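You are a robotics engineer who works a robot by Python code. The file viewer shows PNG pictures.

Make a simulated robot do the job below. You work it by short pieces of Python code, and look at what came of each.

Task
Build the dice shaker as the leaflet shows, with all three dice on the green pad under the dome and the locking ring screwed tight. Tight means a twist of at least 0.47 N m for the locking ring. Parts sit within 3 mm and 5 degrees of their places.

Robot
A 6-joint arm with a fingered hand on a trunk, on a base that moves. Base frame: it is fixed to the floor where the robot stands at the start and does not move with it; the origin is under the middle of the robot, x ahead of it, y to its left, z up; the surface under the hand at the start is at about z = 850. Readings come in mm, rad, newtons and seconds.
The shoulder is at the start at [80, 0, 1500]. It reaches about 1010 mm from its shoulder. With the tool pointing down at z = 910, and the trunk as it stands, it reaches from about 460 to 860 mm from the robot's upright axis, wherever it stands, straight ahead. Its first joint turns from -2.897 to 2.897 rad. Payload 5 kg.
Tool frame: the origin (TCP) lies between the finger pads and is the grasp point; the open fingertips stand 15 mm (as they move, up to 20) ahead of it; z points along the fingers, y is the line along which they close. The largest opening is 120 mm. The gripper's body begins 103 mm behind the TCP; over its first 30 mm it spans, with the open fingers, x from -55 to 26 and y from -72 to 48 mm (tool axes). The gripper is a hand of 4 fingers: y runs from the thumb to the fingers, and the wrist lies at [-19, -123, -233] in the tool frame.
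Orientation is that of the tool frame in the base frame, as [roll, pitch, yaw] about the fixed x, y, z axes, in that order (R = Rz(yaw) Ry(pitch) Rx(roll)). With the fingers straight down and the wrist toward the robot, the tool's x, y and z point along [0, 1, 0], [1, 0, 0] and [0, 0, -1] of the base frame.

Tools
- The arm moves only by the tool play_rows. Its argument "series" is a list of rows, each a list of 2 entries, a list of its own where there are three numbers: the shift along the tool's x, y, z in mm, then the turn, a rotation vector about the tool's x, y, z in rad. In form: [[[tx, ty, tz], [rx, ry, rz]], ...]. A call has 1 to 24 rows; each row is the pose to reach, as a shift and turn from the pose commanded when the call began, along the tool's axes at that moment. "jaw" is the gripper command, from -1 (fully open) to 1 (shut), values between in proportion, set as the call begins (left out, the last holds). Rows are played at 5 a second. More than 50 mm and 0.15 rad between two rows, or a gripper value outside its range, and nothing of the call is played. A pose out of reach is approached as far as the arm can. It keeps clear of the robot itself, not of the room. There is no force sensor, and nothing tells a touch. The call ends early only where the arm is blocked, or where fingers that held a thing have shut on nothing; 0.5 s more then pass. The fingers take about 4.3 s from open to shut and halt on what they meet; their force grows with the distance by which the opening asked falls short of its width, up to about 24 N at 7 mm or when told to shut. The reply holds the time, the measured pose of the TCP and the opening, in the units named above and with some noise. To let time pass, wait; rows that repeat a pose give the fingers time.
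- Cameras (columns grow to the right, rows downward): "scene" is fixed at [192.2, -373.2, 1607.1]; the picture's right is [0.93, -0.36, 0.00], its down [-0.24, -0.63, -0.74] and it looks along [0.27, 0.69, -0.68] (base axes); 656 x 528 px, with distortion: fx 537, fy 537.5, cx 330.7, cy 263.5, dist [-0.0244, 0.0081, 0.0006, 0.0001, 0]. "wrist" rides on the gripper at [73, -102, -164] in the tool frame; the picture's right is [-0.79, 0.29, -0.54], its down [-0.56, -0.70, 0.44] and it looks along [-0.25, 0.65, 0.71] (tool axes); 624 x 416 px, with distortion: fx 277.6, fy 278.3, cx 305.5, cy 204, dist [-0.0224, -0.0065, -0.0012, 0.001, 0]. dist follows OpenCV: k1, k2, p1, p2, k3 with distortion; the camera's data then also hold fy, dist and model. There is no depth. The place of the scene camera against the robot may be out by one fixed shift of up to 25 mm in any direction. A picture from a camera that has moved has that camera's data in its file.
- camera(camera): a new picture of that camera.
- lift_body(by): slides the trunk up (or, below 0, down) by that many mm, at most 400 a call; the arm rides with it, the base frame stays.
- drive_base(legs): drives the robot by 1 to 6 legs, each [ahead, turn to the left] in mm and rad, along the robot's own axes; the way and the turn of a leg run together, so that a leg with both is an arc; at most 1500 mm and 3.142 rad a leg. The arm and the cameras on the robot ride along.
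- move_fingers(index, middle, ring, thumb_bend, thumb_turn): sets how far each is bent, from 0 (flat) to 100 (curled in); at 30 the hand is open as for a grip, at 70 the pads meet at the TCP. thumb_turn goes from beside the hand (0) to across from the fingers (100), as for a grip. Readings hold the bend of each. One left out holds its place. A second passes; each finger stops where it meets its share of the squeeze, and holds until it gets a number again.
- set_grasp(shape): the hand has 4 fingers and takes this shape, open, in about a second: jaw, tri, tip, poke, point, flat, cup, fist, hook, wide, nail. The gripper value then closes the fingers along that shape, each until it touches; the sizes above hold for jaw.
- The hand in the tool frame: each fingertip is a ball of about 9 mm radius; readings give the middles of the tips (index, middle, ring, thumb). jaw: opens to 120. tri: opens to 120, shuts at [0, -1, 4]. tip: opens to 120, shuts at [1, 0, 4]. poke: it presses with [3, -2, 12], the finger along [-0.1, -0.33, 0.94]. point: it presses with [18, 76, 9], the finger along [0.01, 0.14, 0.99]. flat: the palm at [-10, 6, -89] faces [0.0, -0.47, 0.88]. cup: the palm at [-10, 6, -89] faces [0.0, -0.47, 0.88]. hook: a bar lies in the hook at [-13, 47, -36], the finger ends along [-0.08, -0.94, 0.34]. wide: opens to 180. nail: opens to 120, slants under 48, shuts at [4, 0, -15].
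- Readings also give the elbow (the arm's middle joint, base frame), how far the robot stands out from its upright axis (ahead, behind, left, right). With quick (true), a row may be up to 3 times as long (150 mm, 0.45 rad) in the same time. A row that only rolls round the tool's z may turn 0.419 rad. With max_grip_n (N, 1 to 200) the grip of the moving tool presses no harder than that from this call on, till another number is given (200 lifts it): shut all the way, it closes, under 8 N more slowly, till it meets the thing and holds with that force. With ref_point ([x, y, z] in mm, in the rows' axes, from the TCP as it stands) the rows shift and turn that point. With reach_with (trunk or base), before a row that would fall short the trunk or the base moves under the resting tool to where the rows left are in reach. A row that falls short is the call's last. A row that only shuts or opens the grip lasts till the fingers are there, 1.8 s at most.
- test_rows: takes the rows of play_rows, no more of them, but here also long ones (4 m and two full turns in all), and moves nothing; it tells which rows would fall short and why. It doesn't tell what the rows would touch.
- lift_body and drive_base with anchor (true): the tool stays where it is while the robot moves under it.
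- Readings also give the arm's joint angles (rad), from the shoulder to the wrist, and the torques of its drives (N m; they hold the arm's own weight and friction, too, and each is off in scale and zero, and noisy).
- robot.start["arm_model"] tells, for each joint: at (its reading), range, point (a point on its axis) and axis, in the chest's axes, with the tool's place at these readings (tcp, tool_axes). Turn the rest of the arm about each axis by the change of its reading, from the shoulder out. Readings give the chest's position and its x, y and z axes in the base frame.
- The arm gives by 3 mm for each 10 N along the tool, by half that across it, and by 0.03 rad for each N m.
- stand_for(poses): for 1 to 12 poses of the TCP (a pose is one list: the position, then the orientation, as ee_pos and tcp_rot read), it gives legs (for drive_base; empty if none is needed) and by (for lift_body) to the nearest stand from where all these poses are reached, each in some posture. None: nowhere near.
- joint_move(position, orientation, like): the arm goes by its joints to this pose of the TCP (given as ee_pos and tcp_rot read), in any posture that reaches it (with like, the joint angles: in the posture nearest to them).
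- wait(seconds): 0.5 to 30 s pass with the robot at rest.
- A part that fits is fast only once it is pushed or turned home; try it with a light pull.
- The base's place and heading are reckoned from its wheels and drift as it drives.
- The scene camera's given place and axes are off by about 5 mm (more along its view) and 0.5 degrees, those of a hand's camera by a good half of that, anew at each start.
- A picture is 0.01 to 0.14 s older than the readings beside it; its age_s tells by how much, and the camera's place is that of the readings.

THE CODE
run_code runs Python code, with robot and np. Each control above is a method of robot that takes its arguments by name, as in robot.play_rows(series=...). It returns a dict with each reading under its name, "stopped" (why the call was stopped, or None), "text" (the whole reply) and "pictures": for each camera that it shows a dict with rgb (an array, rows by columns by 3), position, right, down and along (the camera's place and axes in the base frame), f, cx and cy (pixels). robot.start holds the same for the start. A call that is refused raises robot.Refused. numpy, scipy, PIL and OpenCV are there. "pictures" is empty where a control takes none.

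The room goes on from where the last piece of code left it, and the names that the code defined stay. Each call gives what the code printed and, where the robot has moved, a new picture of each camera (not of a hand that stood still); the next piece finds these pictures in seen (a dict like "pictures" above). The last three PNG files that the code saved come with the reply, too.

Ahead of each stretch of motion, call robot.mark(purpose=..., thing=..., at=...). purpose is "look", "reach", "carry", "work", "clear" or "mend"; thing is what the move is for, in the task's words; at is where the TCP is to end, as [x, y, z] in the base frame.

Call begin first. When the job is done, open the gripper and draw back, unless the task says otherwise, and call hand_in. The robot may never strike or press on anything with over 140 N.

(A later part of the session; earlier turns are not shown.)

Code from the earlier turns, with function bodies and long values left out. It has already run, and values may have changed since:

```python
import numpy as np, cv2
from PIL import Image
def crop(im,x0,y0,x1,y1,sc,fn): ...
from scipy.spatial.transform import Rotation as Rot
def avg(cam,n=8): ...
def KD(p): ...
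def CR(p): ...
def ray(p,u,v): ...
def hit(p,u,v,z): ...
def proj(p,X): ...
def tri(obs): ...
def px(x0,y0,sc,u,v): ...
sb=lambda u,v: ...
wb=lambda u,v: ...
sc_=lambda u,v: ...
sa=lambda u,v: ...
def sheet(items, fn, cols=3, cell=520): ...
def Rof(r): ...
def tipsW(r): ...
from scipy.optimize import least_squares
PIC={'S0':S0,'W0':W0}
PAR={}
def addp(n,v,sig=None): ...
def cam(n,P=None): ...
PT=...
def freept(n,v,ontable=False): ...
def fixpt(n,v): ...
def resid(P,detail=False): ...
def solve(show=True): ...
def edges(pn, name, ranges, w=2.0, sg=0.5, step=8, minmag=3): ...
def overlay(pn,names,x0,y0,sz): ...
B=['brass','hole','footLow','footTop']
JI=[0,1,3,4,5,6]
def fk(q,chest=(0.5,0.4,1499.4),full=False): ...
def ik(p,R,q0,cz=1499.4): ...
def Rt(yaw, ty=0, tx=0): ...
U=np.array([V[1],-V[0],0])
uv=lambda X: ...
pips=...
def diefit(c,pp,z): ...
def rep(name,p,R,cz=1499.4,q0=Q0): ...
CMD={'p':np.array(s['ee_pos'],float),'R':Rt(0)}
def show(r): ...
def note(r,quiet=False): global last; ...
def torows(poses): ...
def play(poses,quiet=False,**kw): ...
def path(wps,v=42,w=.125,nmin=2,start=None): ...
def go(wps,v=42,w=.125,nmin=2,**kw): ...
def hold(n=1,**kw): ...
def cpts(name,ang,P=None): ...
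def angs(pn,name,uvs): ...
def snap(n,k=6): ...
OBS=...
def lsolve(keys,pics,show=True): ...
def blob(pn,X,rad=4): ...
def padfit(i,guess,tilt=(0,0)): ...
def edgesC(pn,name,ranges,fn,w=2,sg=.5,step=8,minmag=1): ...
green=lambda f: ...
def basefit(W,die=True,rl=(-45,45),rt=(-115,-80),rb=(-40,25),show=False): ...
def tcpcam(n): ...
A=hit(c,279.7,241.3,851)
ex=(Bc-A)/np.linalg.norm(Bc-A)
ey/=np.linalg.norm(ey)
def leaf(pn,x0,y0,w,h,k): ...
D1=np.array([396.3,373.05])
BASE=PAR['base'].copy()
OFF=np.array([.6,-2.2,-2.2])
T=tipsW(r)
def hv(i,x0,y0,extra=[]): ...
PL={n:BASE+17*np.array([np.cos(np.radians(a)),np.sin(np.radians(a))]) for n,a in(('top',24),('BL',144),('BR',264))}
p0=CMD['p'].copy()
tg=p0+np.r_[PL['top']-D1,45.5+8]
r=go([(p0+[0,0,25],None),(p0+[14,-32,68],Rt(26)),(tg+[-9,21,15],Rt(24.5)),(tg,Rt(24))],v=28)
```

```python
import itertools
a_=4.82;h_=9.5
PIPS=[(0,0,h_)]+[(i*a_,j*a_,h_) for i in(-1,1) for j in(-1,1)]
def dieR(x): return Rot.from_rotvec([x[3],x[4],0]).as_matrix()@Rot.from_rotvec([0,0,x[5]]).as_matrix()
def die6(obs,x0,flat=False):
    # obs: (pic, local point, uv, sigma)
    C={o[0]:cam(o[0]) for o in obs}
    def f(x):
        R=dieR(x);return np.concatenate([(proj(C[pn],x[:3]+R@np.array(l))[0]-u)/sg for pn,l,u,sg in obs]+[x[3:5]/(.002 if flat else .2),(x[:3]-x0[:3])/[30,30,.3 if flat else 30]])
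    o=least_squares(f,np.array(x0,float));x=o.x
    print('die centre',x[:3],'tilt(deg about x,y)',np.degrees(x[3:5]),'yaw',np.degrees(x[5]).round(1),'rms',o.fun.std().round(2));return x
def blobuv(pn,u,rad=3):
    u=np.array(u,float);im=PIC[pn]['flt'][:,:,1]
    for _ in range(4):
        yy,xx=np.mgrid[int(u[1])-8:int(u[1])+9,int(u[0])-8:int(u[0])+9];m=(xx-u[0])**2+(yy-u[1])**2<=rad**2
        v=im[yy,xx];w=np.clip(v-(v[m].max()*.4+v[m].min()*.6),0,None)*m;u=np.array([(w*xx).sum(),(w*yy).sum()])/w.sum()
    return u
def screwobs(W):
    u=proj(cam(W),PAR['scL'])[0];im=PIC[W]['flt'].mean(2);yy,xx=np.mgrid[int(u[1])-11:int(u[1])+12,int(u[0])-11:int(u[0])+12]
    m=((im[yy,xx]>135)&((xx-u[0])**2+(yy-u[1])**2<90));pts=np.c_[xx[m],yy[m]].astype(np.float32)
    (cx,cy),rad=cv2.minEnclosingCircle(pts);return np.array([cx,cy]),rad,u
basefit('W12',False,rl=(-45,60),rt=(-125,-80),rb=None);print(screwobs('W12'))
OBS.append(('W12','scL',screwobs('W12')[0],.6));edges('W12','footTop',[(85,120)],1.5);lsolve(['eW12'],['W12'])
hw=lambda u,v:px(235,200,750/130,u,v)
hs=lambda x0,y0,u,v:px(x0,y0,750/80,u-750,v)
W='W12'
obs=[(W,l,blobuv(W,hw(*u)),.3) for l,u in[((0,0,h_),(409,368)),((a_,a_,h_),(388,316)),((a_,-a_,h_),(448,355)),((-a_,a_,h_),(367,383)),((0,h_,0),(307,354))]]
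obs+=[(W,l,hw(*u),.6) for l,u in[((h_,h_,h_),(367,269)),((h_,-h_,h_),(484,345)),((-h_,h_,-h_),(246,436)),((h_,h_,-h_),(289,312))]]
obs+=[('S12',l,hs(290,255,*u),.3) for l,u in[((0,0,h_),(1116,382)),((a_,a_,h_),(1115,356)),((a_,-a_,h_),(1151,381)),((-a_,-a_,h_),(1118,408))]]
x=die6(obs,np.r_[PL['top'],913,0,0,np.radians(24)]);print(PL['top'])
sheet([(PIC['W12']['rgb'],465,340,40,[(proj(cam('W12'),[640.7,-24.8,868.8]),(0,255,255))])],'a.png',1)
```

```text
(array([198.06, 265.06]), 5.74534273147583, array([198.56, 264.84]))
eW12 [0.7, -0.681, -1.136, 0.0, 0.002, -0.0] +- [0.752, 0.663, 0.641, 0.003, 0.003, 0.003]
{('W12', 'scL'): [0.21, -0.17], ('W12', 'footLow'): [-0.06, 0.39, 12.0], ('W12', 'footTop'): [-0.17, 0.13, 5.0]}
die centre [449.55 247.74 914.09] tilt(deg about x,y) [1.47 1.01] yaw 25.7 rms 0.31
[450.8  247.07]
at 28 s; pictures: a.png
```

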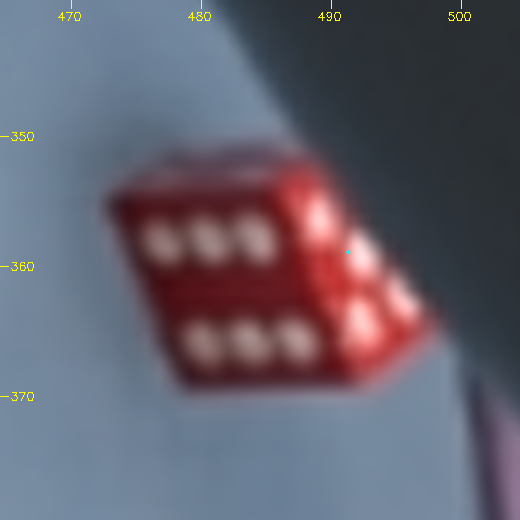

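```python
r=go([(CMD['p']+[1.1,-.6,-5],Rt(22.8)),(CMD['p']+[1.1,-.6,-9.3],Rt(22.6))],v=5)
r=hold(1,open=36)
snap('W13');snap('S13');hv(13,290,255,[np.r_[PL['top'],914.5]])
```

```text
t 28.8 stop None pos [450.2, 244.8, 913.9] dpos [-0.6  -2.67  1.3 ] drot(mrad) [ 2.5 -0.7  5.8] w 17.9 cz 1501.3
   bend [65.0, 100.0, 100.0, 64.0, 100.0] tips [[2.1, 15.8, 3.8], [-10.6, -2.9, -68.9], [-33.5, -5.0, -78.4], [0.7, -16.7, 3.5]] tq [0.45, 5.93, -0.89, 9.89, -0.52, 0.77, -0.02]
t 30.5 stop None pos [450.0, 244.6, 911.2] dpos [-0.8  -2.87 -1.4 ] drot(mrad) [ 0.6 -1.5  5.8] w 37.1 cz 1501.2
   bend [58.0, 94.0, 95.0, 57.0, 100.0] tips [[0.9, 26.7, 4.9], [-11.3, -3.1, -58.3], [-33.1, -8.8, -66.4], [0.6, -27.5, 2.8]] tq [0.83, 7.76, -0.97, 10.57, -0.53, 1.15, 0.04]
at 31 s; pictures: scene, wrist, a.png
```

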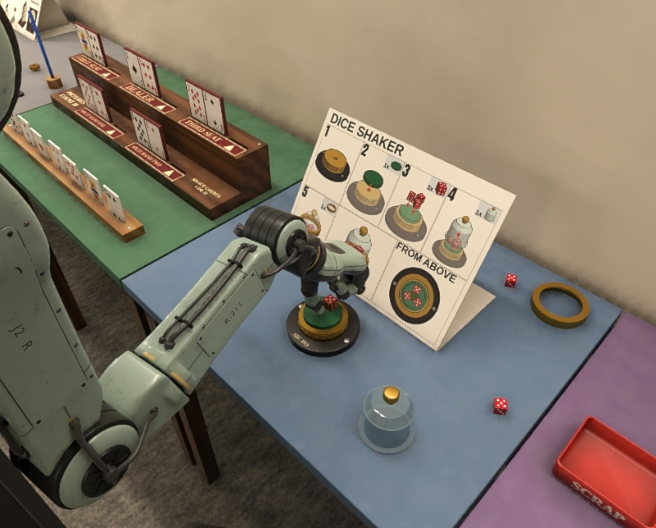

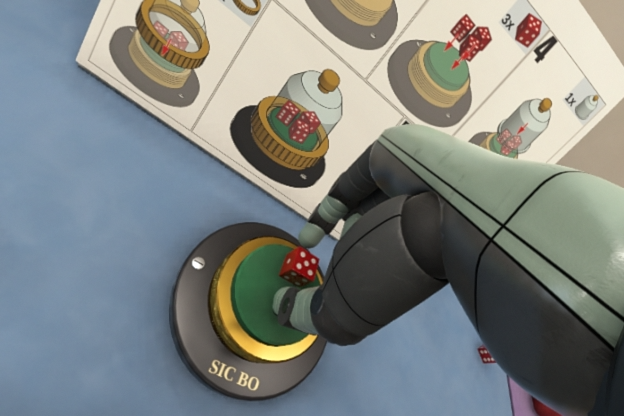

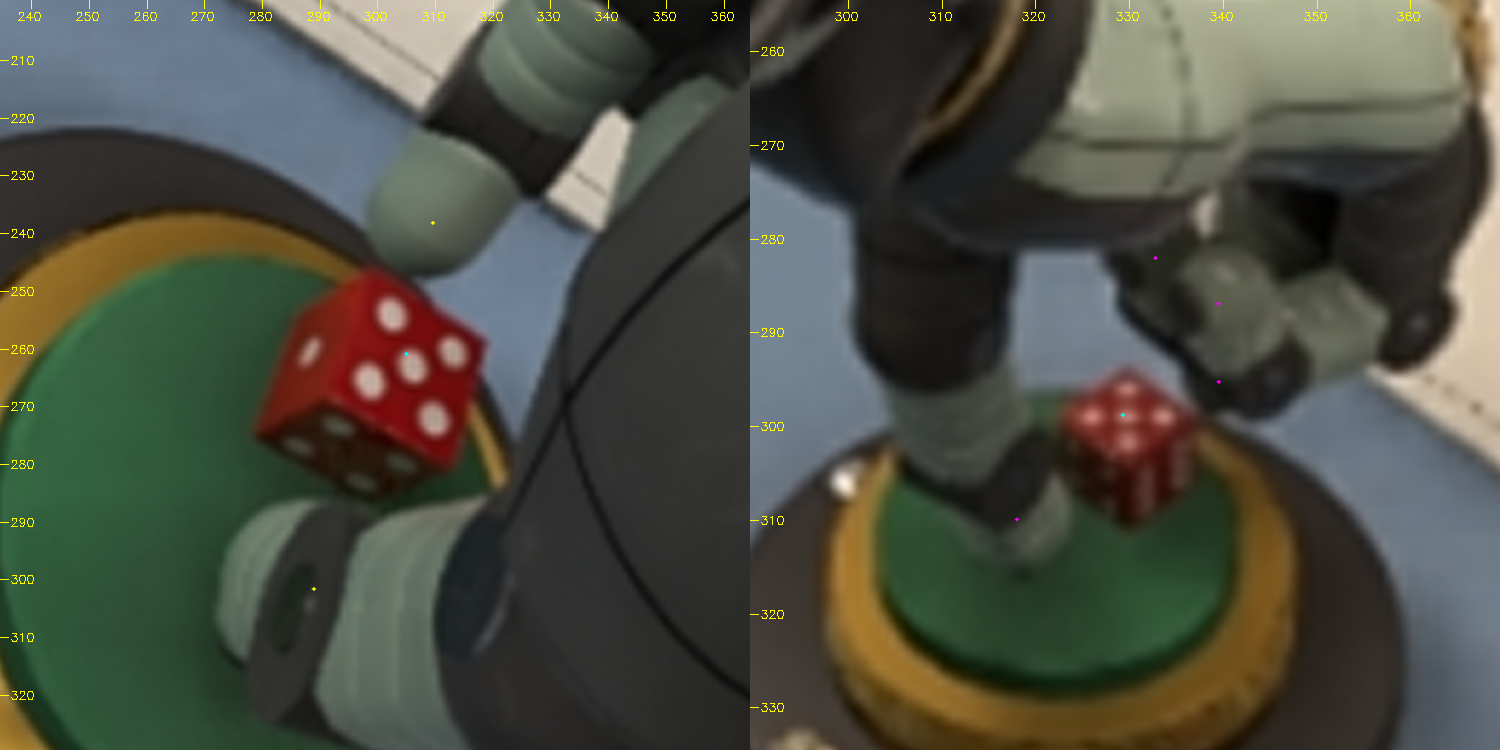

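```python
def locate(W,rl=(-45,60),rt=(-125,-80)):
    basefit(W,False,rl=rl,rt=rt,rb=None)
    try:
        u,rad,up=screwobs(W)
        if 3.5<rad<8 and np.linalg.norm(u-up)<3: OBS.append((W,'scL',u,.6))
    except Exception as e: print('no screw')
    lsolve(['e'+W],[W])
locate('W13');W='W13'
obs=[(W,l,blobuv(W,hw(*u)),.3) for l,u in[((0,0,h_),(413,366)),((a_,a_,h_),(392,313)),((a_,-a_,h_),(452,352)),((-a_,a_,h_),(369,381)),((-a_,-a_,h_),(433,418)),((0,h_,0),(310,351))]]
obs+=[('S13',l,hs(290,255,*u),.3) for l,u in[((0,0,h_),(1127,416)),((a_,a_,h_),(1127,389)),((a_,-a_,h_),(1164,416)),((-a_,-a_,h_),(1128,442)),((-a_,a_,h_),(1091,416))]]
xd1=die6(obs,np.r_[PL['top'],905,0,0,np.radians(24)]);print(PL['top'])
LW,LH=424.5,303.3
def dleaf(X):
    d=X-A;a=np.clip(d@ex,0,LW+2);b=np.clip(d@ey,0,LH);return np.linalg.norm(d-a[:,None]*ex-b[:,None]*ey,axis=1)
def spheres(q,cz,op=40):
    p,R,pts,ax=fk(q,(.3,.2,cz),True);S={};ln=lambda a,b,n=8:np.linspace(a,b,n);tl=lambda *v:p+R@np.array(v,float)
    S['upper']=(ln(pts[1],pts[2]),75);S['fore']=(np.r_[ln(pts[2],pts[3],4),ln(pts[3],pts[4]-ax[3]*45)],55)
    S['wrist']=(ln(pts[4]-ax[4]*28,pts[4]+ax[4]*28,3),40);S['neck']=(ln(pts[4],tl(-19,-55,-143),5),40)
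    S['palm']=(np.r_[ln(tl(5,-45,-125),tl(5,25,-90),4),ln(tl(-36,-45,-125),tl(-36,25,-90),4)],25)
    S['cam']=(tl(73,-102,-164)[None],25)
    S['fing']=(np.r_[ln(tl(0,-55,-100),tl(0,-op/2-20,-25),4),ln(tl(10,40,-85),tl(10,op/2+25,-35),4),ln(tl(-40,40,-85),tl(-40,op/2+25,-35),4)],14)
    return S
def clear(q,cz,op=40):
    S=spheres(q,cz,op);o={k:int((dleaf(X)-r_).min()) for k,(X,r_) in S.items()}
    o['wall']=int(min((934-X@U-r_).min() for X,r_ in S.values()));o['tab']=int(min((np.hypot(np.clip(291-X@U,0,None),np.clip(X[:,2]-850,0,None))-r_).min() for k,(X,r_) in S.items() if k in('upper','fore')));return o
im=PIC['S13']['rgb'].copy();im=cv2.resize(im,None,fx=2,fy=2);c=cam('S13')
for k,(X,r_) in spheres(last['joint angles'],1501).items():
    for x_ in X:
        u=proj(c,x_)[0]*2;cv2.circle(im,(int(u[0]),int(u[1])),int(2*537*r_/((x_-c['position'])@c['along'])),(255,0,255),1)
Image.fromarray(im).save('a.png')
D3=np.array([827.7,212.3]);D2=np.array([640.9,-25.3]);qn=np.array(last['joint angles'])
for cz in(1300,1230):
  for yaw,ty,tx in[(50.5,0,0),(50.5,10,0),(50.5,15,0),(50.5,20,0),(50.5,20,-4),(50.5,20,4),(56,12,0),(56,17,0),(60,10,0)]:
    q,e=ik(np.r_[D3,867],Rt(yaw,ty,tx),qn,cz);print(cz,yaw,ty,tx,'err %.1f'%e,q[JI],clear(q,cz))
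print(PAR['ring'])
for cz in(1380,1330):
  for yaw in(10,24,35,45):
    q,e=ik(np.r_[PAR['ring'],866],Rt(yaw),qn,cz);print('ring',cz,yaw,'err %.1f'%e,q[JI],clear(q,cz,120))
```

```text
eW13 [0.588, -0.71, 0.22, 0.002, 0.002, 0.0] +- [0.697, 0.729, 0.473, 0.003, 0.003, 0.003]
{('W13', 'scL'): [0.2, -0.2], ('W13', 'footLow'): [-0.12, 0.48, 14.0], ('W13', 'footTop'): [0.03, 0.12, 6.0]}
die centre [451.35 245.86 905.86] tilt(deg about x,y) [0.68 0.16] yaw 24.7 rms 0.18
[450.8  247.07]
1300 50.5 0 0 err 0.0 [-0.15  0.93  0.78  0.44 -1.24 -0.77] {'upper': 205, 'fore': 12, 'wrist': 6, 'neck': 28, 'palm': 82, 'cam': -8, 'fing': 100, 'wall': 18, 'tab': 161}
1300 50.5 10 0 err 0.0 [-0.11  1.12  0.37  0.6  -1.16 -0.86] {'upper': 215, 'fore': 39, 'wrist': 48, 'neck': 65, 'palm': 95, 'cam': -1, 'fing': 112, 'wall': 16, 'tab': 191}
1300 50.5 15 0 err 7.8 [-0.09  1.19  0.21  0.68 -1.12 -0.91] {'upper': 222, 'fore': 50, 'wrist': 61, 'neck': 74, 'palm': 94, 'cam': 0, 'fing': 110, 'wall': 20, 'tab': 190}
1300 50.5 20 0 err 17.2 [-0.08  1.18  0.21  0.72 -1.14 -0.89] {'upper': 224, 'fore': 59, 'wrist': 72, 'neck': 79, 'palm': 93, 'cam': 1, 'fing': 108, 'wall': 25, 'tab': 186}
1300 50.5 20 -4 err 11.0 [-0.06  1.17  0.21  0.79 -1.13 -0.93] {'upper': 224, 'fore': 66, 'wrist': 81, 'neck': 85, 'palm': 95, 'cam': 6, 'fing': 111, 'wall': 23, 'tab': 176}
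1300 50.5 20 4 err 23.9 [-0.09  1.2   0.21  0.66 -1.16 -0.86] {'upper': 223, 'fore': 52, 'wrist': 62, 'neck': 73, 'palm': 90, 'cam': -3, 'fing': 105, 'wall': 26, 'tab': 194}
1300 56 12 0 err 10.1 [-0.1   1.2   0.21  0.66 -1.14 -1.  ] {'upper': 222, 'fore': 46, 'wrist': 56, 'neck': 70, 'palm': 91, 'cam': -2, 'fing': 109, 'wall': 21, 'tab': 194}
1300 56 17 0 err 20.1 [-0.09  1.19  0.21  0.7  -1.16 -0.98] {'upper': 223, 'fore': 54, 'wrist': 66, 'neck': 75, 'palm': 89, 'cam': -1, 'fing': 106, 'wall': 26, 'tab': 191}
1300 60 10 0 err 11.7 [-0.11  1.2   0.21  0.66 -1.15 -1.07] {'upper': 222, 'fore': 44, 'wrist': 54, 'neck': 68, 'palm': 89, 'cam': -3, 'fing': 108, 'wall': 21, 'tab': 197}
1230 50.5 0 0 err 0.0 [-0.15  0.97  0.92  0.42 -1.39 -0.7 ] {'upper': 171, 'fore': 10, 'wrist': 5, 'neck': 28, 'palm': 82, 'cam': -8, 'fing': 100, 'wall': 18, 'tab': 105}
1230 50.5 10 0 err 0.0 [-0.11  1.08  0.66  0.56 -1.37 -0.72] {'upper': 178, 'fore': 36, 'wrist': 45, 'neck': 65, 'palm': 95, 'cam': -1, 'fing': 112, 'wall': 16, 'tab': 148}
1230 50.5 15 0 err 0.0 [-0.09  1.19  0.42  0.63 -1.32 -0.77] {'upper': 188, 'fore': 49, 'wrist': 67, 'neck': 83, 'palm': 103, 'cam': 8, 'fing': 118, 'wall': 14, 'tab': 174}
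1230 50.5 20 0 err 6.6 [-0.08  1.27  0.21  0.71 -1.26 -0.83] {'upper': 201, 'fore': 60, 'wrist': 81, 'neck': 92, 'palm': 104, 'cam': 13, 'fing': 119, 'wall': 17, 'tab': 179}
1230 50.5 20 -4 err 0.0 [-0.06  1.23  0.28  0.76 -1.26 -0.84] {'upper': 197, 'fore': 67, 'wrist': 91, 'neck': 98, 'palm': 107, 'cam': 19, 'fing': 122, 'wall': 16, 'tab': 168}
1230 50.5 20 4 err 13.8 [-0.09  1.29  0.21  0.65 -1.28 -0.8 ] {'upper': 200, 'fore': 53, 'wrist': 72, 'neck': 86, 'palm': 101, 'cam': 8, 'fing': 115, 'wall': 18, 'tab': 187}
1230 56 12 0 err 0.0 [-0.1   1.29  0.21  0.64 -1.25 -0.94] {'upper': 199, 'fore': 47, 'wrist': 66, 'neck': 82, 'palm': 102, 'cam': 8, 'fing': 119, 'wall': 13, 'tab': 189}
1230 56 17 0 err 9.8 [-0.08  1.28  0.21  0.69 -1.27 -0.92] {'upper': 200, 'fore': 56, 'wrist': 76, 'neck': 87, 'palm': 100, 'cam': 10, 'fing': 117, 'wall': 17, 'tab': 184}
1230 60 10 0 err 1.7 [-0.1   1.29  0.21  0.64 -1.26 -1.01] {'upper': 199, 'fore': 44, 'wrist': 63, 'neck': 79, 'palm': 100, 'cam': 7, 'fing': 118, 'wall': 14, 'tab': 191}
[876.93 122.69]
ring 1380 10 err 0.0 [-0.12  0.92  0.56  0.04 -0.84 -0.07] {'upper': 247, 'fore': 35, 'wrist': 23, 'neck': 50, 'palm': 117, 'cam': 36, 'fing': 132, 'wall': -16, 'tab': 197}
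ring 1380 24 err 0.0 [-0.08  1.02  0.36  0.29 -0.78 -0.48] {'upper': 252, 'fore': 61, 'wrist': 55, 'neck': 80, 'palm': 122, 'cam': 26, 'fing': 139, 'wall': -17, 'tab': 202}
ring 1380 35 err 7.6 [-0.05  1.09  0.21  0.47 -0.76 -0.8 ] {'upper': 259, 'fore': 78, 'wrist': 75, 'neck': 95, 'palm': 120, 'cam': 26, 'fing': 139, 'wall': -17, 'tab': 206}
ring 1380 45 err 17.5 [-0.04  1.09  0.21  0.56 -0.82 -1.03] {'upper': 261, 'fore': 89, 'wrist': 88, 'neck': 102, 'palm': 116, 'cam': 33, 'fing': 138, 'wall': -12, 'tab': 206}
ring 1330 10 err 0.0 [-0.12  0.89  0.77  0.04 -1.02 -0.06] {'upper': 223, 'fore': 33, 'wrist': 23, 'neck': 50, 'palm': 117, 'cam': 36, 'fing': 132, 'wall': -16, 'tab': 172}
ring 1330 24 err 0.0 [-0.08  0.95  0.66  0.24 -1.01 -0.4 ] {'upper': 226, 'fore': 59, 'wrist': 54, 'neck': 80, 'palm': 122, 'cam': 26, 'fing': 139, 'wall': -17, 'tab': 184}
ring 1330 35 err 0.0 [-0.05  1.04  0.47  0.39 -0.98 -0.69] {'upper': 232, 'fore': 78, 'wrist': 79, 'neck': 101, 'palm': 128, 'cam': 33, 'fing': 147, 'wall': -23, 'tab': 196}
ring 1330 45 err 5.8 [-0.03  1.16  0.21  0.53 -0.92 -0.98] {'upper': 243, 'fore': 92, 'wrist': 97, 'neck': 114, 'palm': 128, 'cam': 43, 'fing': 149, 'wall': -21, 'tab': 202}
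at 31 s; pictures: a.png
```

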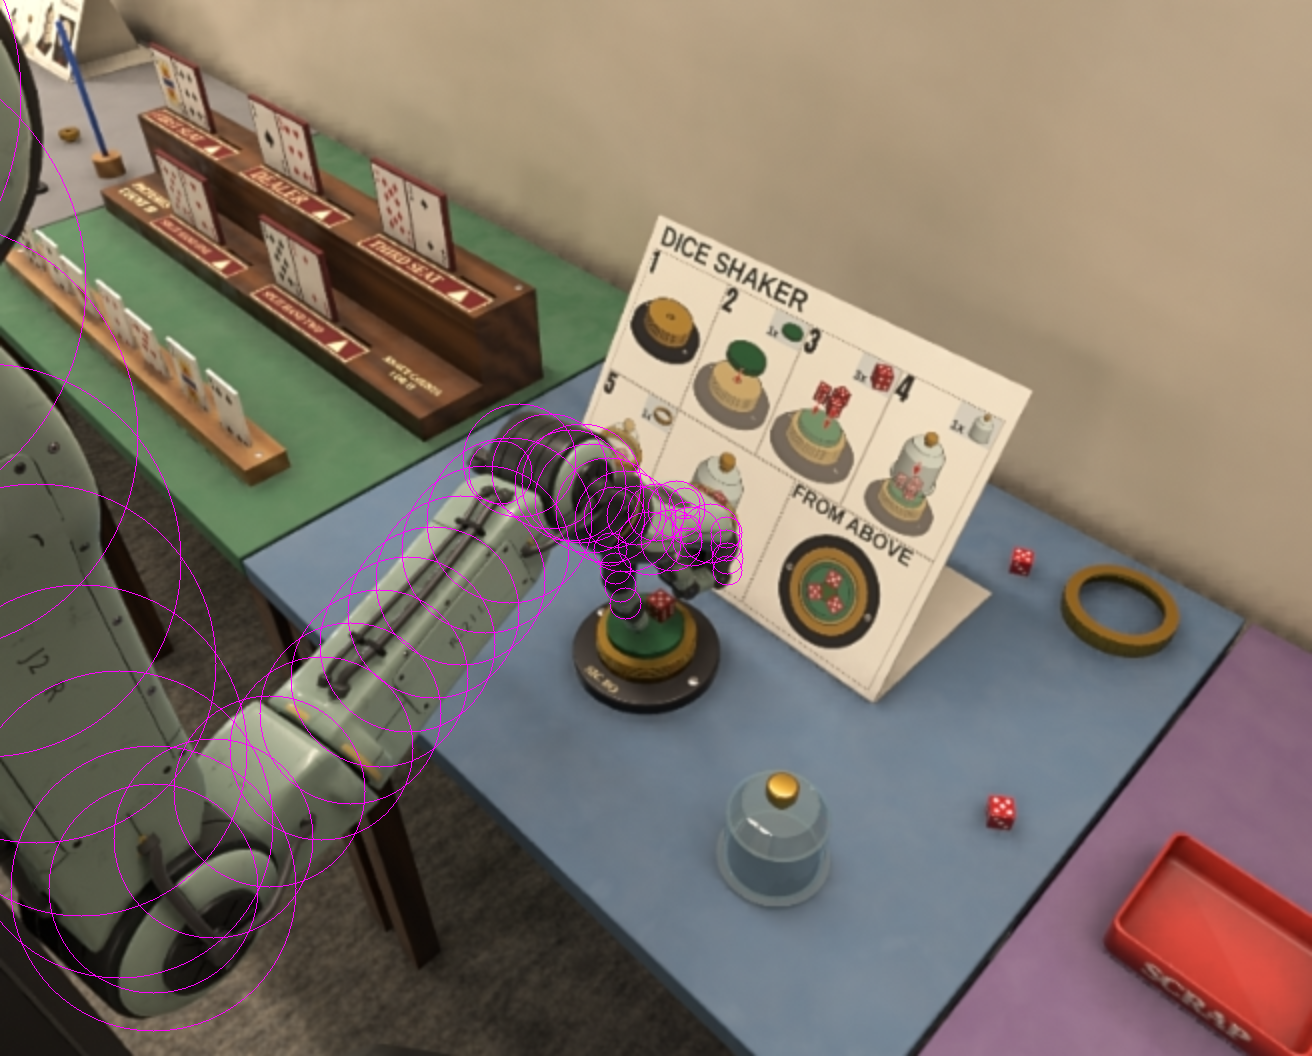

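```python
def chk(poses,cz=None,op=40,q=None):
    cz=cz or last['chest position'][2];q=np.array(last['joint angles']) if q is None else q;m={};E=0;Q=[]
    for p,R in poses:
        q,e=ik(p+OFF,R,q,cz);E=max(E,e);Q.append(q[JI])
        for k,v in clear(q,cz,op).items():m[k]=min(m.get(k,1e9),v)
    print('rows',len(poses),'ikerr %.1f'%E,m,'qmin',np.min(Q,0),'qmax',np.max(Q,0));return q
OFF=np.array([.3,-1.5,-1.2])
p0=CMD['p'].copy();tg=np.r_[D2,897]-OFF
P=path([(p0+[0,0,28],None),(p0+[22,-45,62],Rt(28)),(tg+[-25,38,45],Rt(55)),(tg,Rt(59.9))],v=38)
chk(P)
robot.mark(purpose='reach',thing='second die',at=[641,-25,867])
r=play(P,open=40)
snap('W14');snap('S14');hv(14,455,350,[np.r_[D2,868.8]])
crop(PIC['S14']['rgb'],330,250,570,470,5,'b.png');print(proj(cam('S14'),PIC['W14']['position']))
```

```text
rows 12 ikerr 0.0 {'upper': 395, 'fore': 273, 'wrist': 265, 'neck': 173, 'palm': 92, 'cam': 247, 'fing': 61, 'wall': 283, 'tab': 204} qmin [-0.6  -0.13  1.26 -0.13 -1.55 -1.31] qmax [ 0.27  0.4   2.13  0.62 -1.25  0.2 ]
t 33.4 stop None pos [641.5, -26.4, 896.8] dpos [ 0.9 -2.6 -1.4] drot(mrad) [ 0.1  3.4 -2.2] w 40.7 cz 1501.2
   bend [56.0, 93.0, 95.0, 56.0, 100.0] tips [[0.7, 28.6, 5.2], [-11.4, -3.3, -56.1], [-33.1, -8.8, -64.8], [-0.6, -30.7, 3.2]] tq [0.14, 19.88, -1.24, 9.55, 1.04, 0.07, 0.14]
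[[483.37 380.94]]
at 33 s; pictures: scene, wrist, a.png, b.png
```

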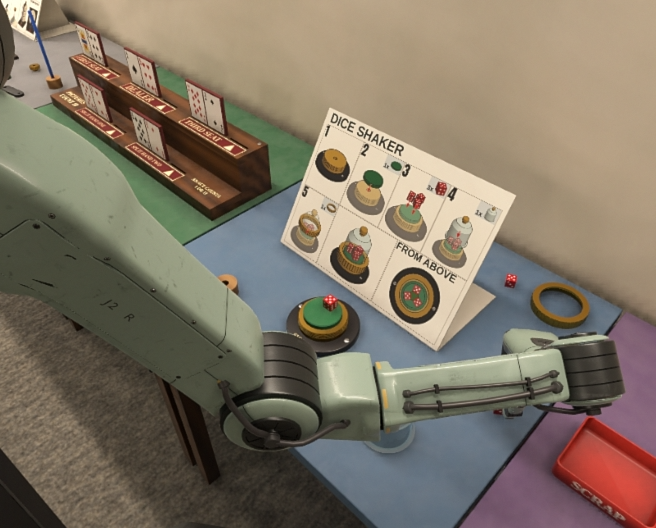

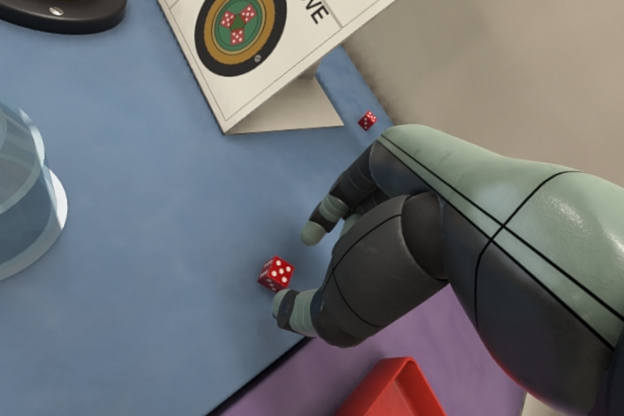

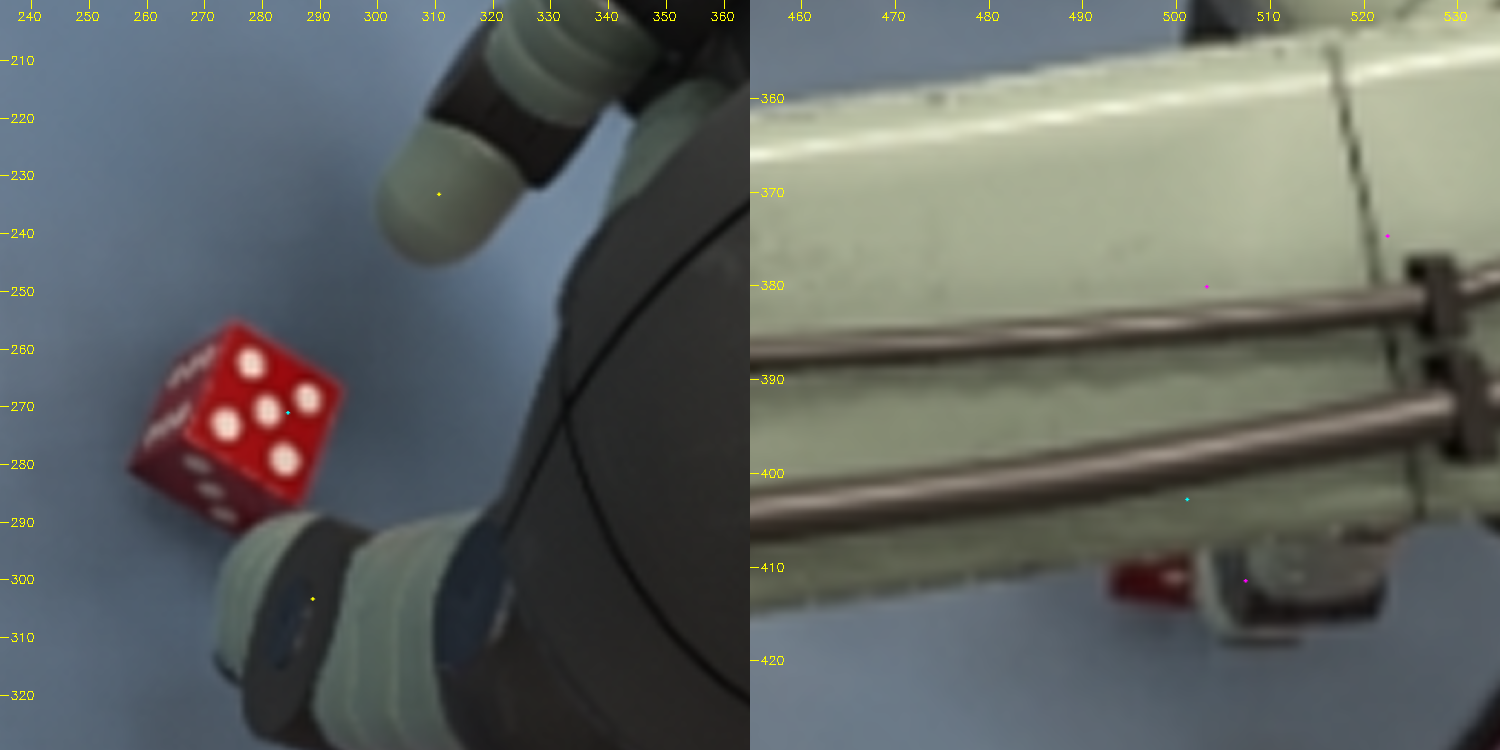

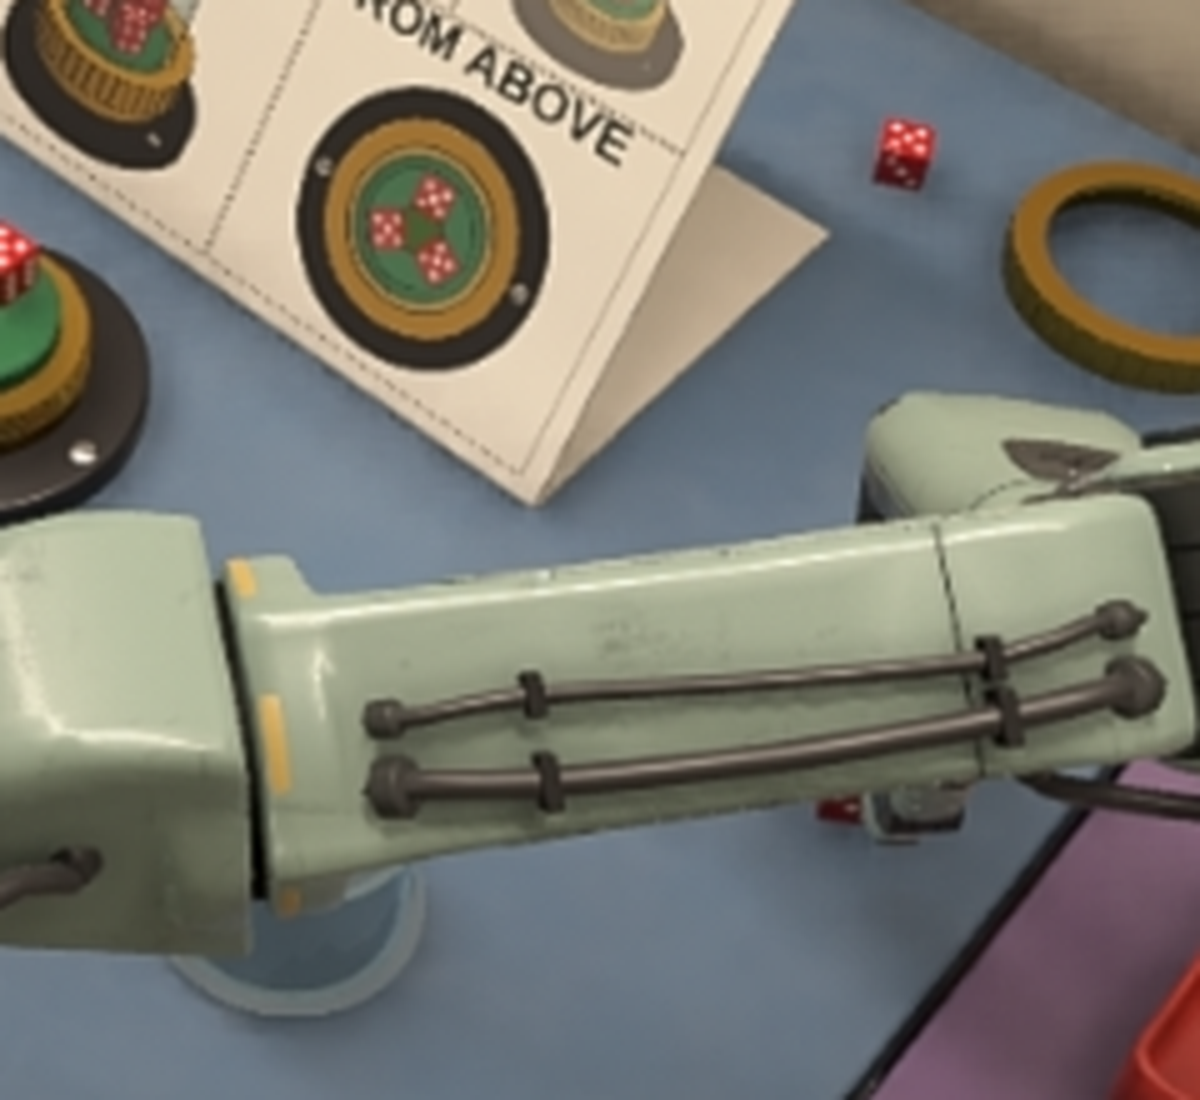

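```python
freept('d2c',np.r_[D2,869]);freept('d3c',np.r_[D3,869])
for n in('d2c','d3c'): PAR[n]=PAR[n][:2].copy();PT[n]=lambda P,n=n:np.r_[P[n],P['zt']+19]
W='W14';pp=[blobuv(W,hw(*u)) for u in[(268,411),(251,363),(308,398),(284,459),(226,424)]]
OBS+=[(W,'d2c',pp[0],.3),('S0','d2c',np.mean(pips['d2'],0),.25),('S0','d3c',np.mean(pips['d3'],0),.25),('W12','d2c',(492.6,359.2),.7)]
GK=['S','W','zt','base','hB','rB','hF','rF','rH','pad','hP','rP','tP','ring','hR','rRo','rRi','dome','rDf','scL','wsc','wc','lIn','lTR','d1c','d2c','d3c']
GP=['S0','S1','W0','W1','W2','W4','W5','W12','W13','W14']
def gsolve():
    lsolve(GK+['e'+n for n in GP if n[0]=='W']+['hp4','ht4','hp5','ht5'],GP+['S4','S5'],False)
    print({k:PAR[k].round(4 if len(PAR[k])==6 else 1).tolist() for k in GK+['e'+GP[-1]]})
gsolve()
print(diefit(cam(W),pp,869))
sheet([(PIC[W]['rgb'],350,105,32,[(proj(cam(W),PT['d3c'](PAR)),(0,255,255))]),(PIC[W]['rgb'],190,-10,100),(PIC[W]['rgb'],270,20,130),overlay(W,['domeLow'],-40,90,200),overlay(W,B,0,-40,130)],'a.png')
```

```text
{'S': [13.875, -10.4328, 3.1909, -0.0045, 0.006, 0.0002], 'W': [0.043, -1.4121, 5.4636, -0.0021, -0.0007, 0.0003], 'zt': [849.8], 'base': [434.6, 240.3], 'hB': [36.2], 'rB': [44.6], 'hF': [12.7], 'rF': [67.6], 'rH': [6.3], 'pad': [288.9, 394.5], 'hP': [34.9], 'rP': [35.4], 'tP': [8.4], 'ring': [875.1, 122.2], 'hR': [18.4], 'rRo': [52.1], 'rRi': [40.1], 'dome': [453.7, 10.0], 'rDf': [43.6], 'scL': [410.6, 294.5, 863.3], 'wsc': [455.8, 710.1, 975.6], 'wc': [311.2, 629.6], 'lIn': [439.9, 492.0, 861.2], 'lTR': [739.9, 173.8, 1115.0], 'd1c': [395.9, 373.0, 868.6], 'd2c': [638.9, -25.0], 'd3c': [825.7, 211.3], 'eW14': [0.3643, -0.0246, 0.0353, 0.0001, 0.0011, -0.0002]}
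(array([638.74, -25.11, 869.  ]), np.float64(60.212124017814915), array([6.77, 6.78, 6.81, 6.75]))
at 33 s; pictures: a.png
```

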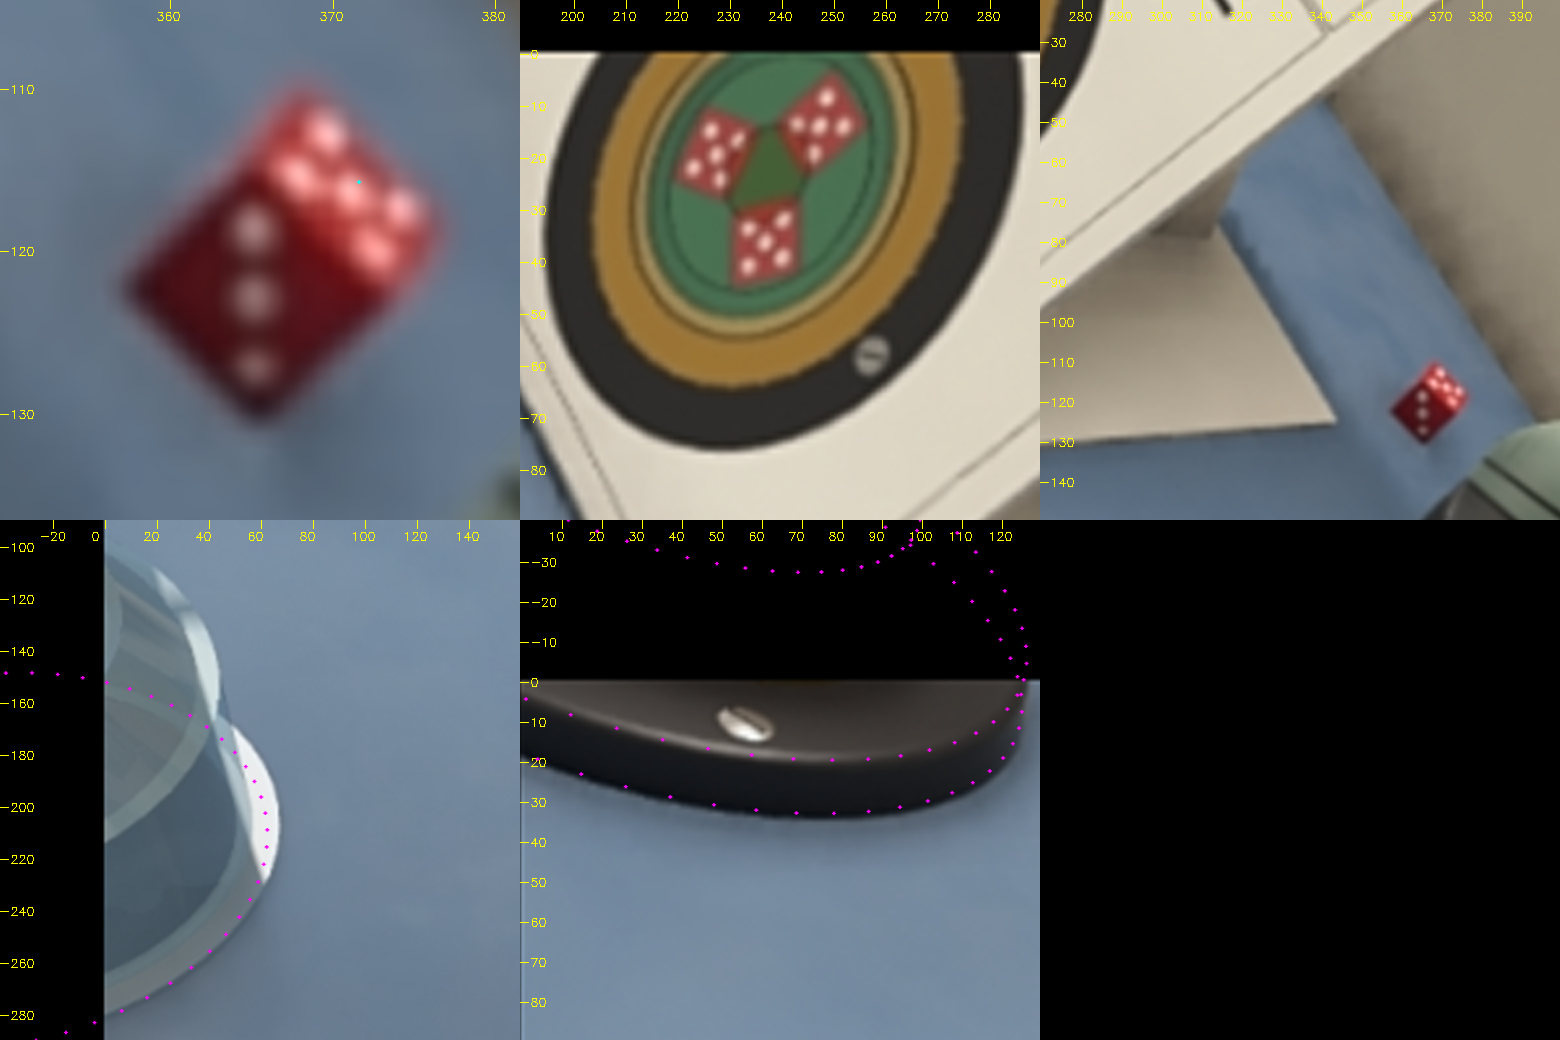

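```python
OBS+=[('W14','d3c',px(350,105,520/32,351,191),.3)];edges('W14','footLow',[(-40,70)],2)
print(tcpcam('W14'),tcpcam('W11'))
r=go([(CMD['p']+[-1.9,1.3,-15],None),(CMD['p']+[-1.9,1.3,-30],None)],v=14,open=34)
r=hold(1,jaw=1,max_grip_n=9)
snap('W15');snap('S15');hv(15,455,350)
```

```text
[642.36 -27.92 895.96] [397.38 373.94 868.09]
t 34.6 stop None pos [636.1, -23.0, 869.1] dpos [-2.6 -0.5  0.9] drot(mrad) [-0.5  0.3 -3.2] w 34.7 cz 1501.2
   bend [59.0, 93.0, 95.0, 58.0, 100.0] tips [[1.1, 24.3, 3.7], [-11.6, -5.0, -56.3], [-34.1, -9.4, -66.4], [-0.1, -25.6, 3.5]] tq [0.27, 18.5, -0.63, 8.94, 1.25, 0.07, -0.02]
t 36.1 stop None pos [636.0, -23.0, 868.9] dpos [-2.7 -0.5  0.7] drot(mrad) [-0.5  0.3 -5.2] w 15.7 cz 1501.2
   bend [65.0, 96.0, 98.0, 65.0, 100.0] tips [[2.1, 15.8, 4.6], [-12.1, -4.3, -60.7], [-32.4, -8.0, -71.9], [-0.3, -17.6, 3.4]] tq [0.3, 20.15, -0.08, 9.92, 1.15, -0.03, 0.06]
at 36 s; pictures: scene, wrist, a.png
```

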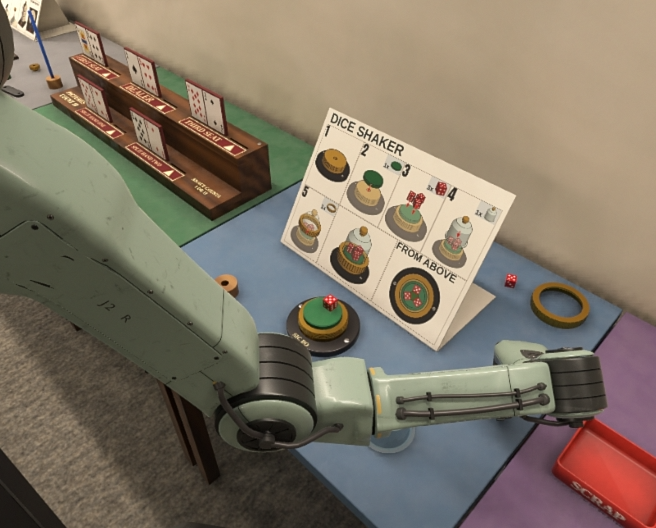

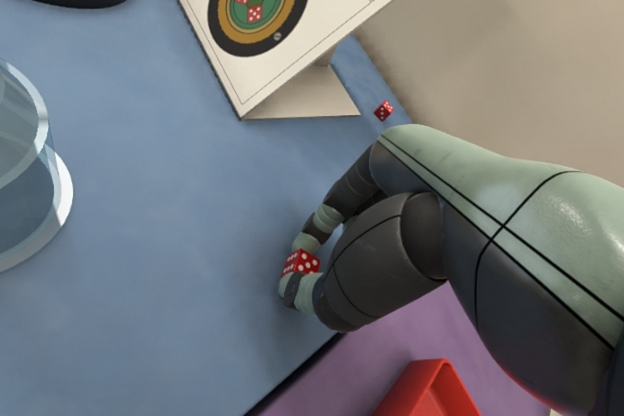

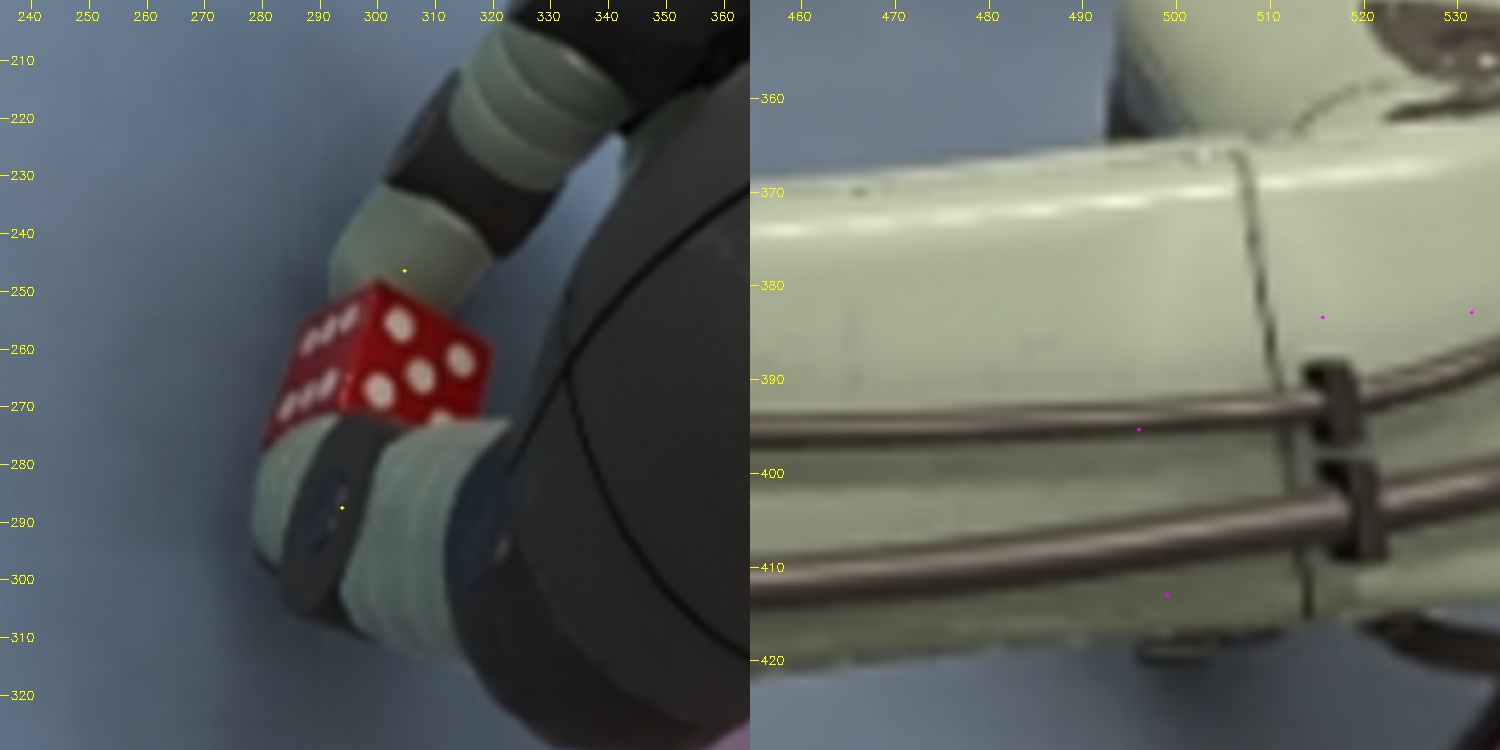

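```python
gsolve()
def places():
    global BASE,PL
    BASE=PAR['base'].copy();PL={n:BASE+17*np.array([np.cos(np.radians(a)),np.sin(np.radians(a))]) for n,a in(('top',24),('BL',144),('BR',264))}
places()
robot.mark(purpose='carry',thing='second die',at=[*PL['BL'].round(1).tolist(),914])
p0=CMD['p'].copy();tg=np.r_[PL['BL']+[-1.3,1.5],924]
P=path([(p0+[0,0,28],None),(p0+[-28,45,80],Rt(59)),(tg+[25,-35,40],Rt(54.5)),(tg+[0,0,18],Rt(53.5)),(tg,Rt(53.5))],v=36);chk(P)
r=play(P)
snap('W16');snap('S16');locate('W16');hv(16,280,260,[np.r_[PL['BL'],924]])
```

```text
{'S': [15.1489, -9.7191, 3.944, -0.0037, 0.0046, -0.0001], 'W': [0.1285, -1.3648, 5.2744, -0.0009, -0.0015, 0.0005], 'zt': [849.7], 'base': [434.7, 240.6], 'hB': [36.1], 'rB': [44.6], 'hF': [12.7], 'rF': [67.7], 'rH': [6.3], 'pad': [288.9, 394.7], 'hP': [34.9], 'rP': [35.4], 'tP': [8.4], 'ring': [874.9, 122.9], 'hR': [18.4], 'rRo': [52.0], 'rRi': [40.0], 'dome': [454.0, 10.3], 'rDf': [43.5], 'scL': [410.6, 294.8, 863.2], 'wsc': [455.5, 710.3, 975.8], 'wc': [311.0, 630.1], 'lIn': [439.8, 492.3, 861.4], 'lTR': [739.8, 174.1, 1114.9], 'd1c': [395.9, 373.3, 868.6], 'd2c': [639.0, -24.5], 'd3c': [825.4, 212.0], 'eW14': [0.4692, -0.1163, -0.4126, 0.0016, 0.0011, -0.0001]}
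rows 14 ikerr 0.0 {'upper': 396, 'fore': 267, 'wrist': 259, 'neck': 166, 'palm': 84, 'cam': 241, 'fing': 51, 'wall': 285, 'tab': 200} qmin [-0.46 -0.15  1.22  0.29 -1.6  -1.34] qmax [ 0.27  0.39  2.09  0.63 -1.29 -0.46]
t 39.4 stop None pos [419.3, 249.3, 920.9] dpos [-0.37 -2.78 -3.1 ] drot(mrad) [ 0.1  1.2 -1.5] w 14.6 cz 1501.2
   bend [64.0, 100.0, 100.0, 65.0, 100.0] tips [[2.1, 15.8, 4.6], [-11.2, -3.4, -69.1], [-33.2, -4.2, -78.5], [-0.3, -17.6, 3.4]] tq [-0.26, 6.4, -0.91, 10.25, 0.51, 0.91, 0.06]
eW16 [-0.075, 0.334, -1.016, -0.002, -0.001, -0.0] +- [0.581, 0.674, 0.608, 0.003, 0.002, 0.003]
{('W16', 'scL'): [-0.3, 0.1], ('W16', 'footLow'): [-0.03, 0.17, 13.0], ('W16', 'footTop'): [-0.06, 0.08, 6.0]}
at 39 s; pictures: scene, wrist, a.png
```

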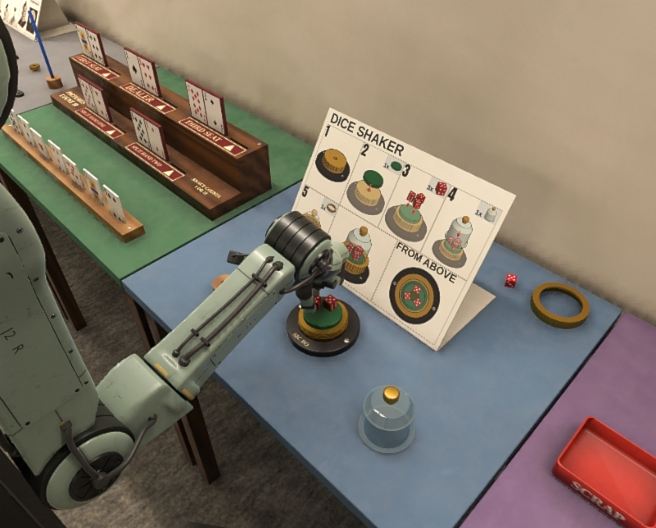

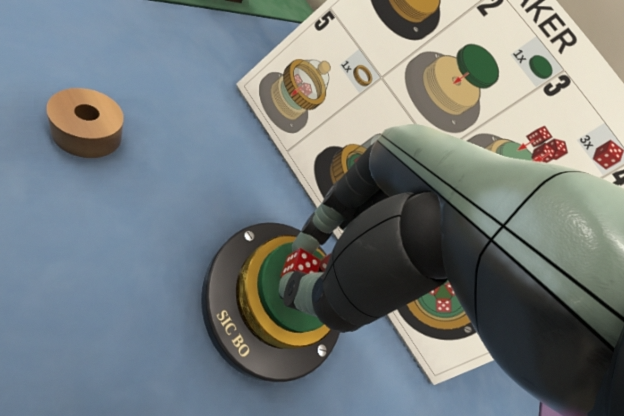

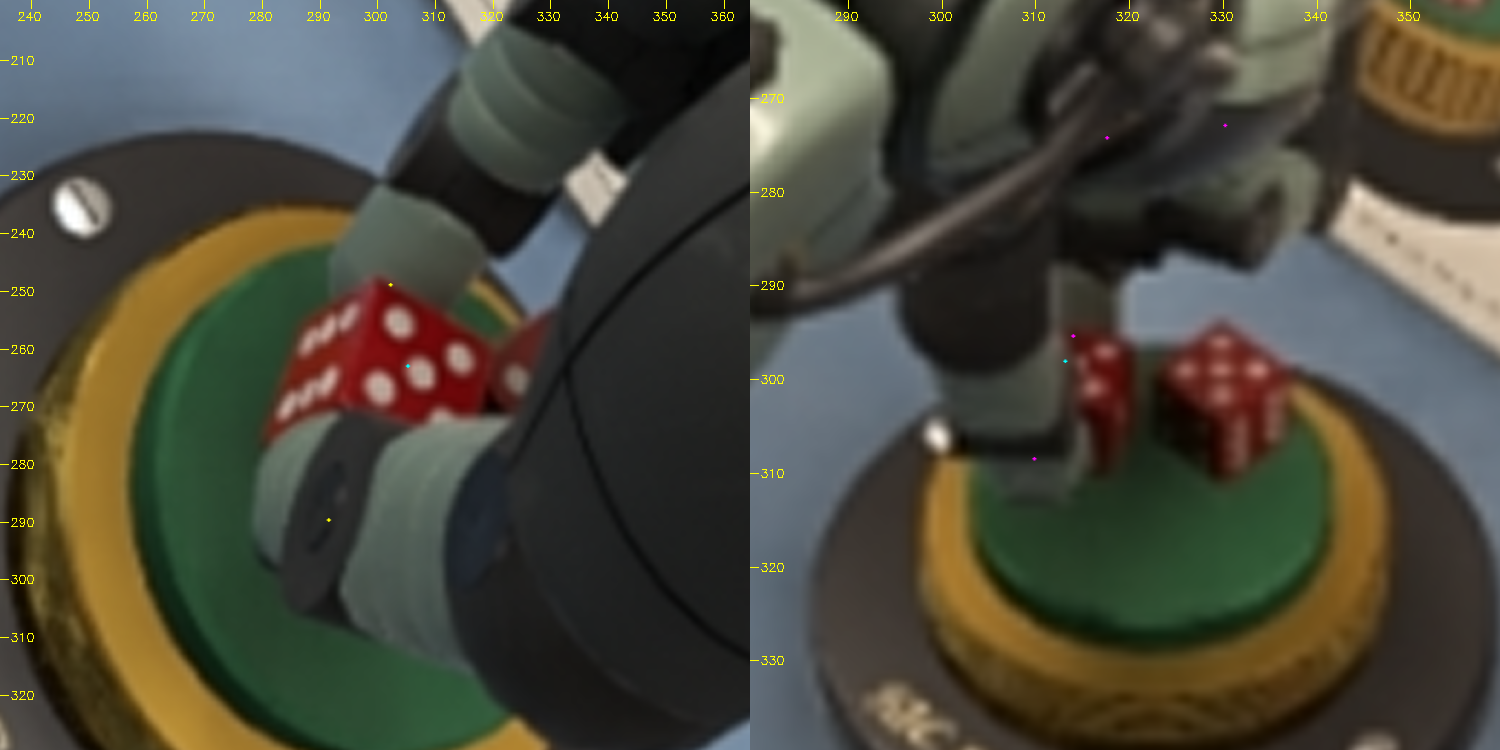

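```python
W='W16'
obs=[(W,l,blobuv(W,hw(*u)),.3) for l,u in[((0,0,h_),(421,374)),((a_,a_,h_),(399,322)),((a_,-a_,h_),(460,358)),((-a_,a_,h_),(380,389))]]
obs+=[(W,l,hw(*u),.6) for l,u in[((h_,h_,h_),(378,275)),((a_,h_,0),(329,328)),((-a_,h_,0),(307,394))]]
obs+=[('S16',l,hs(280,260,*u),.3) for l,u in[((a_,-a_,h_),(1106,352)),((-a_,-a_,h_),(1094,387))]]
x=die6(obs,np.r_[PL['BL'],913,0,0,np.radians(54)]);print(PL['BL'])
cp=cam(W)['position']
sheet([(PIC['S16']['rgb'],210,230,60,[(proj(cam('S16'),PIC[W]['position']),(255,0,255)),(proj(cam('S16'),PIC[W]['position']+25*np.array([np.cos(t)*cam('S16')['right']+np.sin(t)*cam('S16')['down'] for t in np.arange(0,6.28,.2)])),(0,255,255))])],'a.png',1,700)
```

```text
die centre [422.45 249.33 914.17] tilt(deg about x,y) [-1.2  2.4] yaw 55.9 rms 0.32
[420.97 250.58]
at 39 s; pictures: a.png
```

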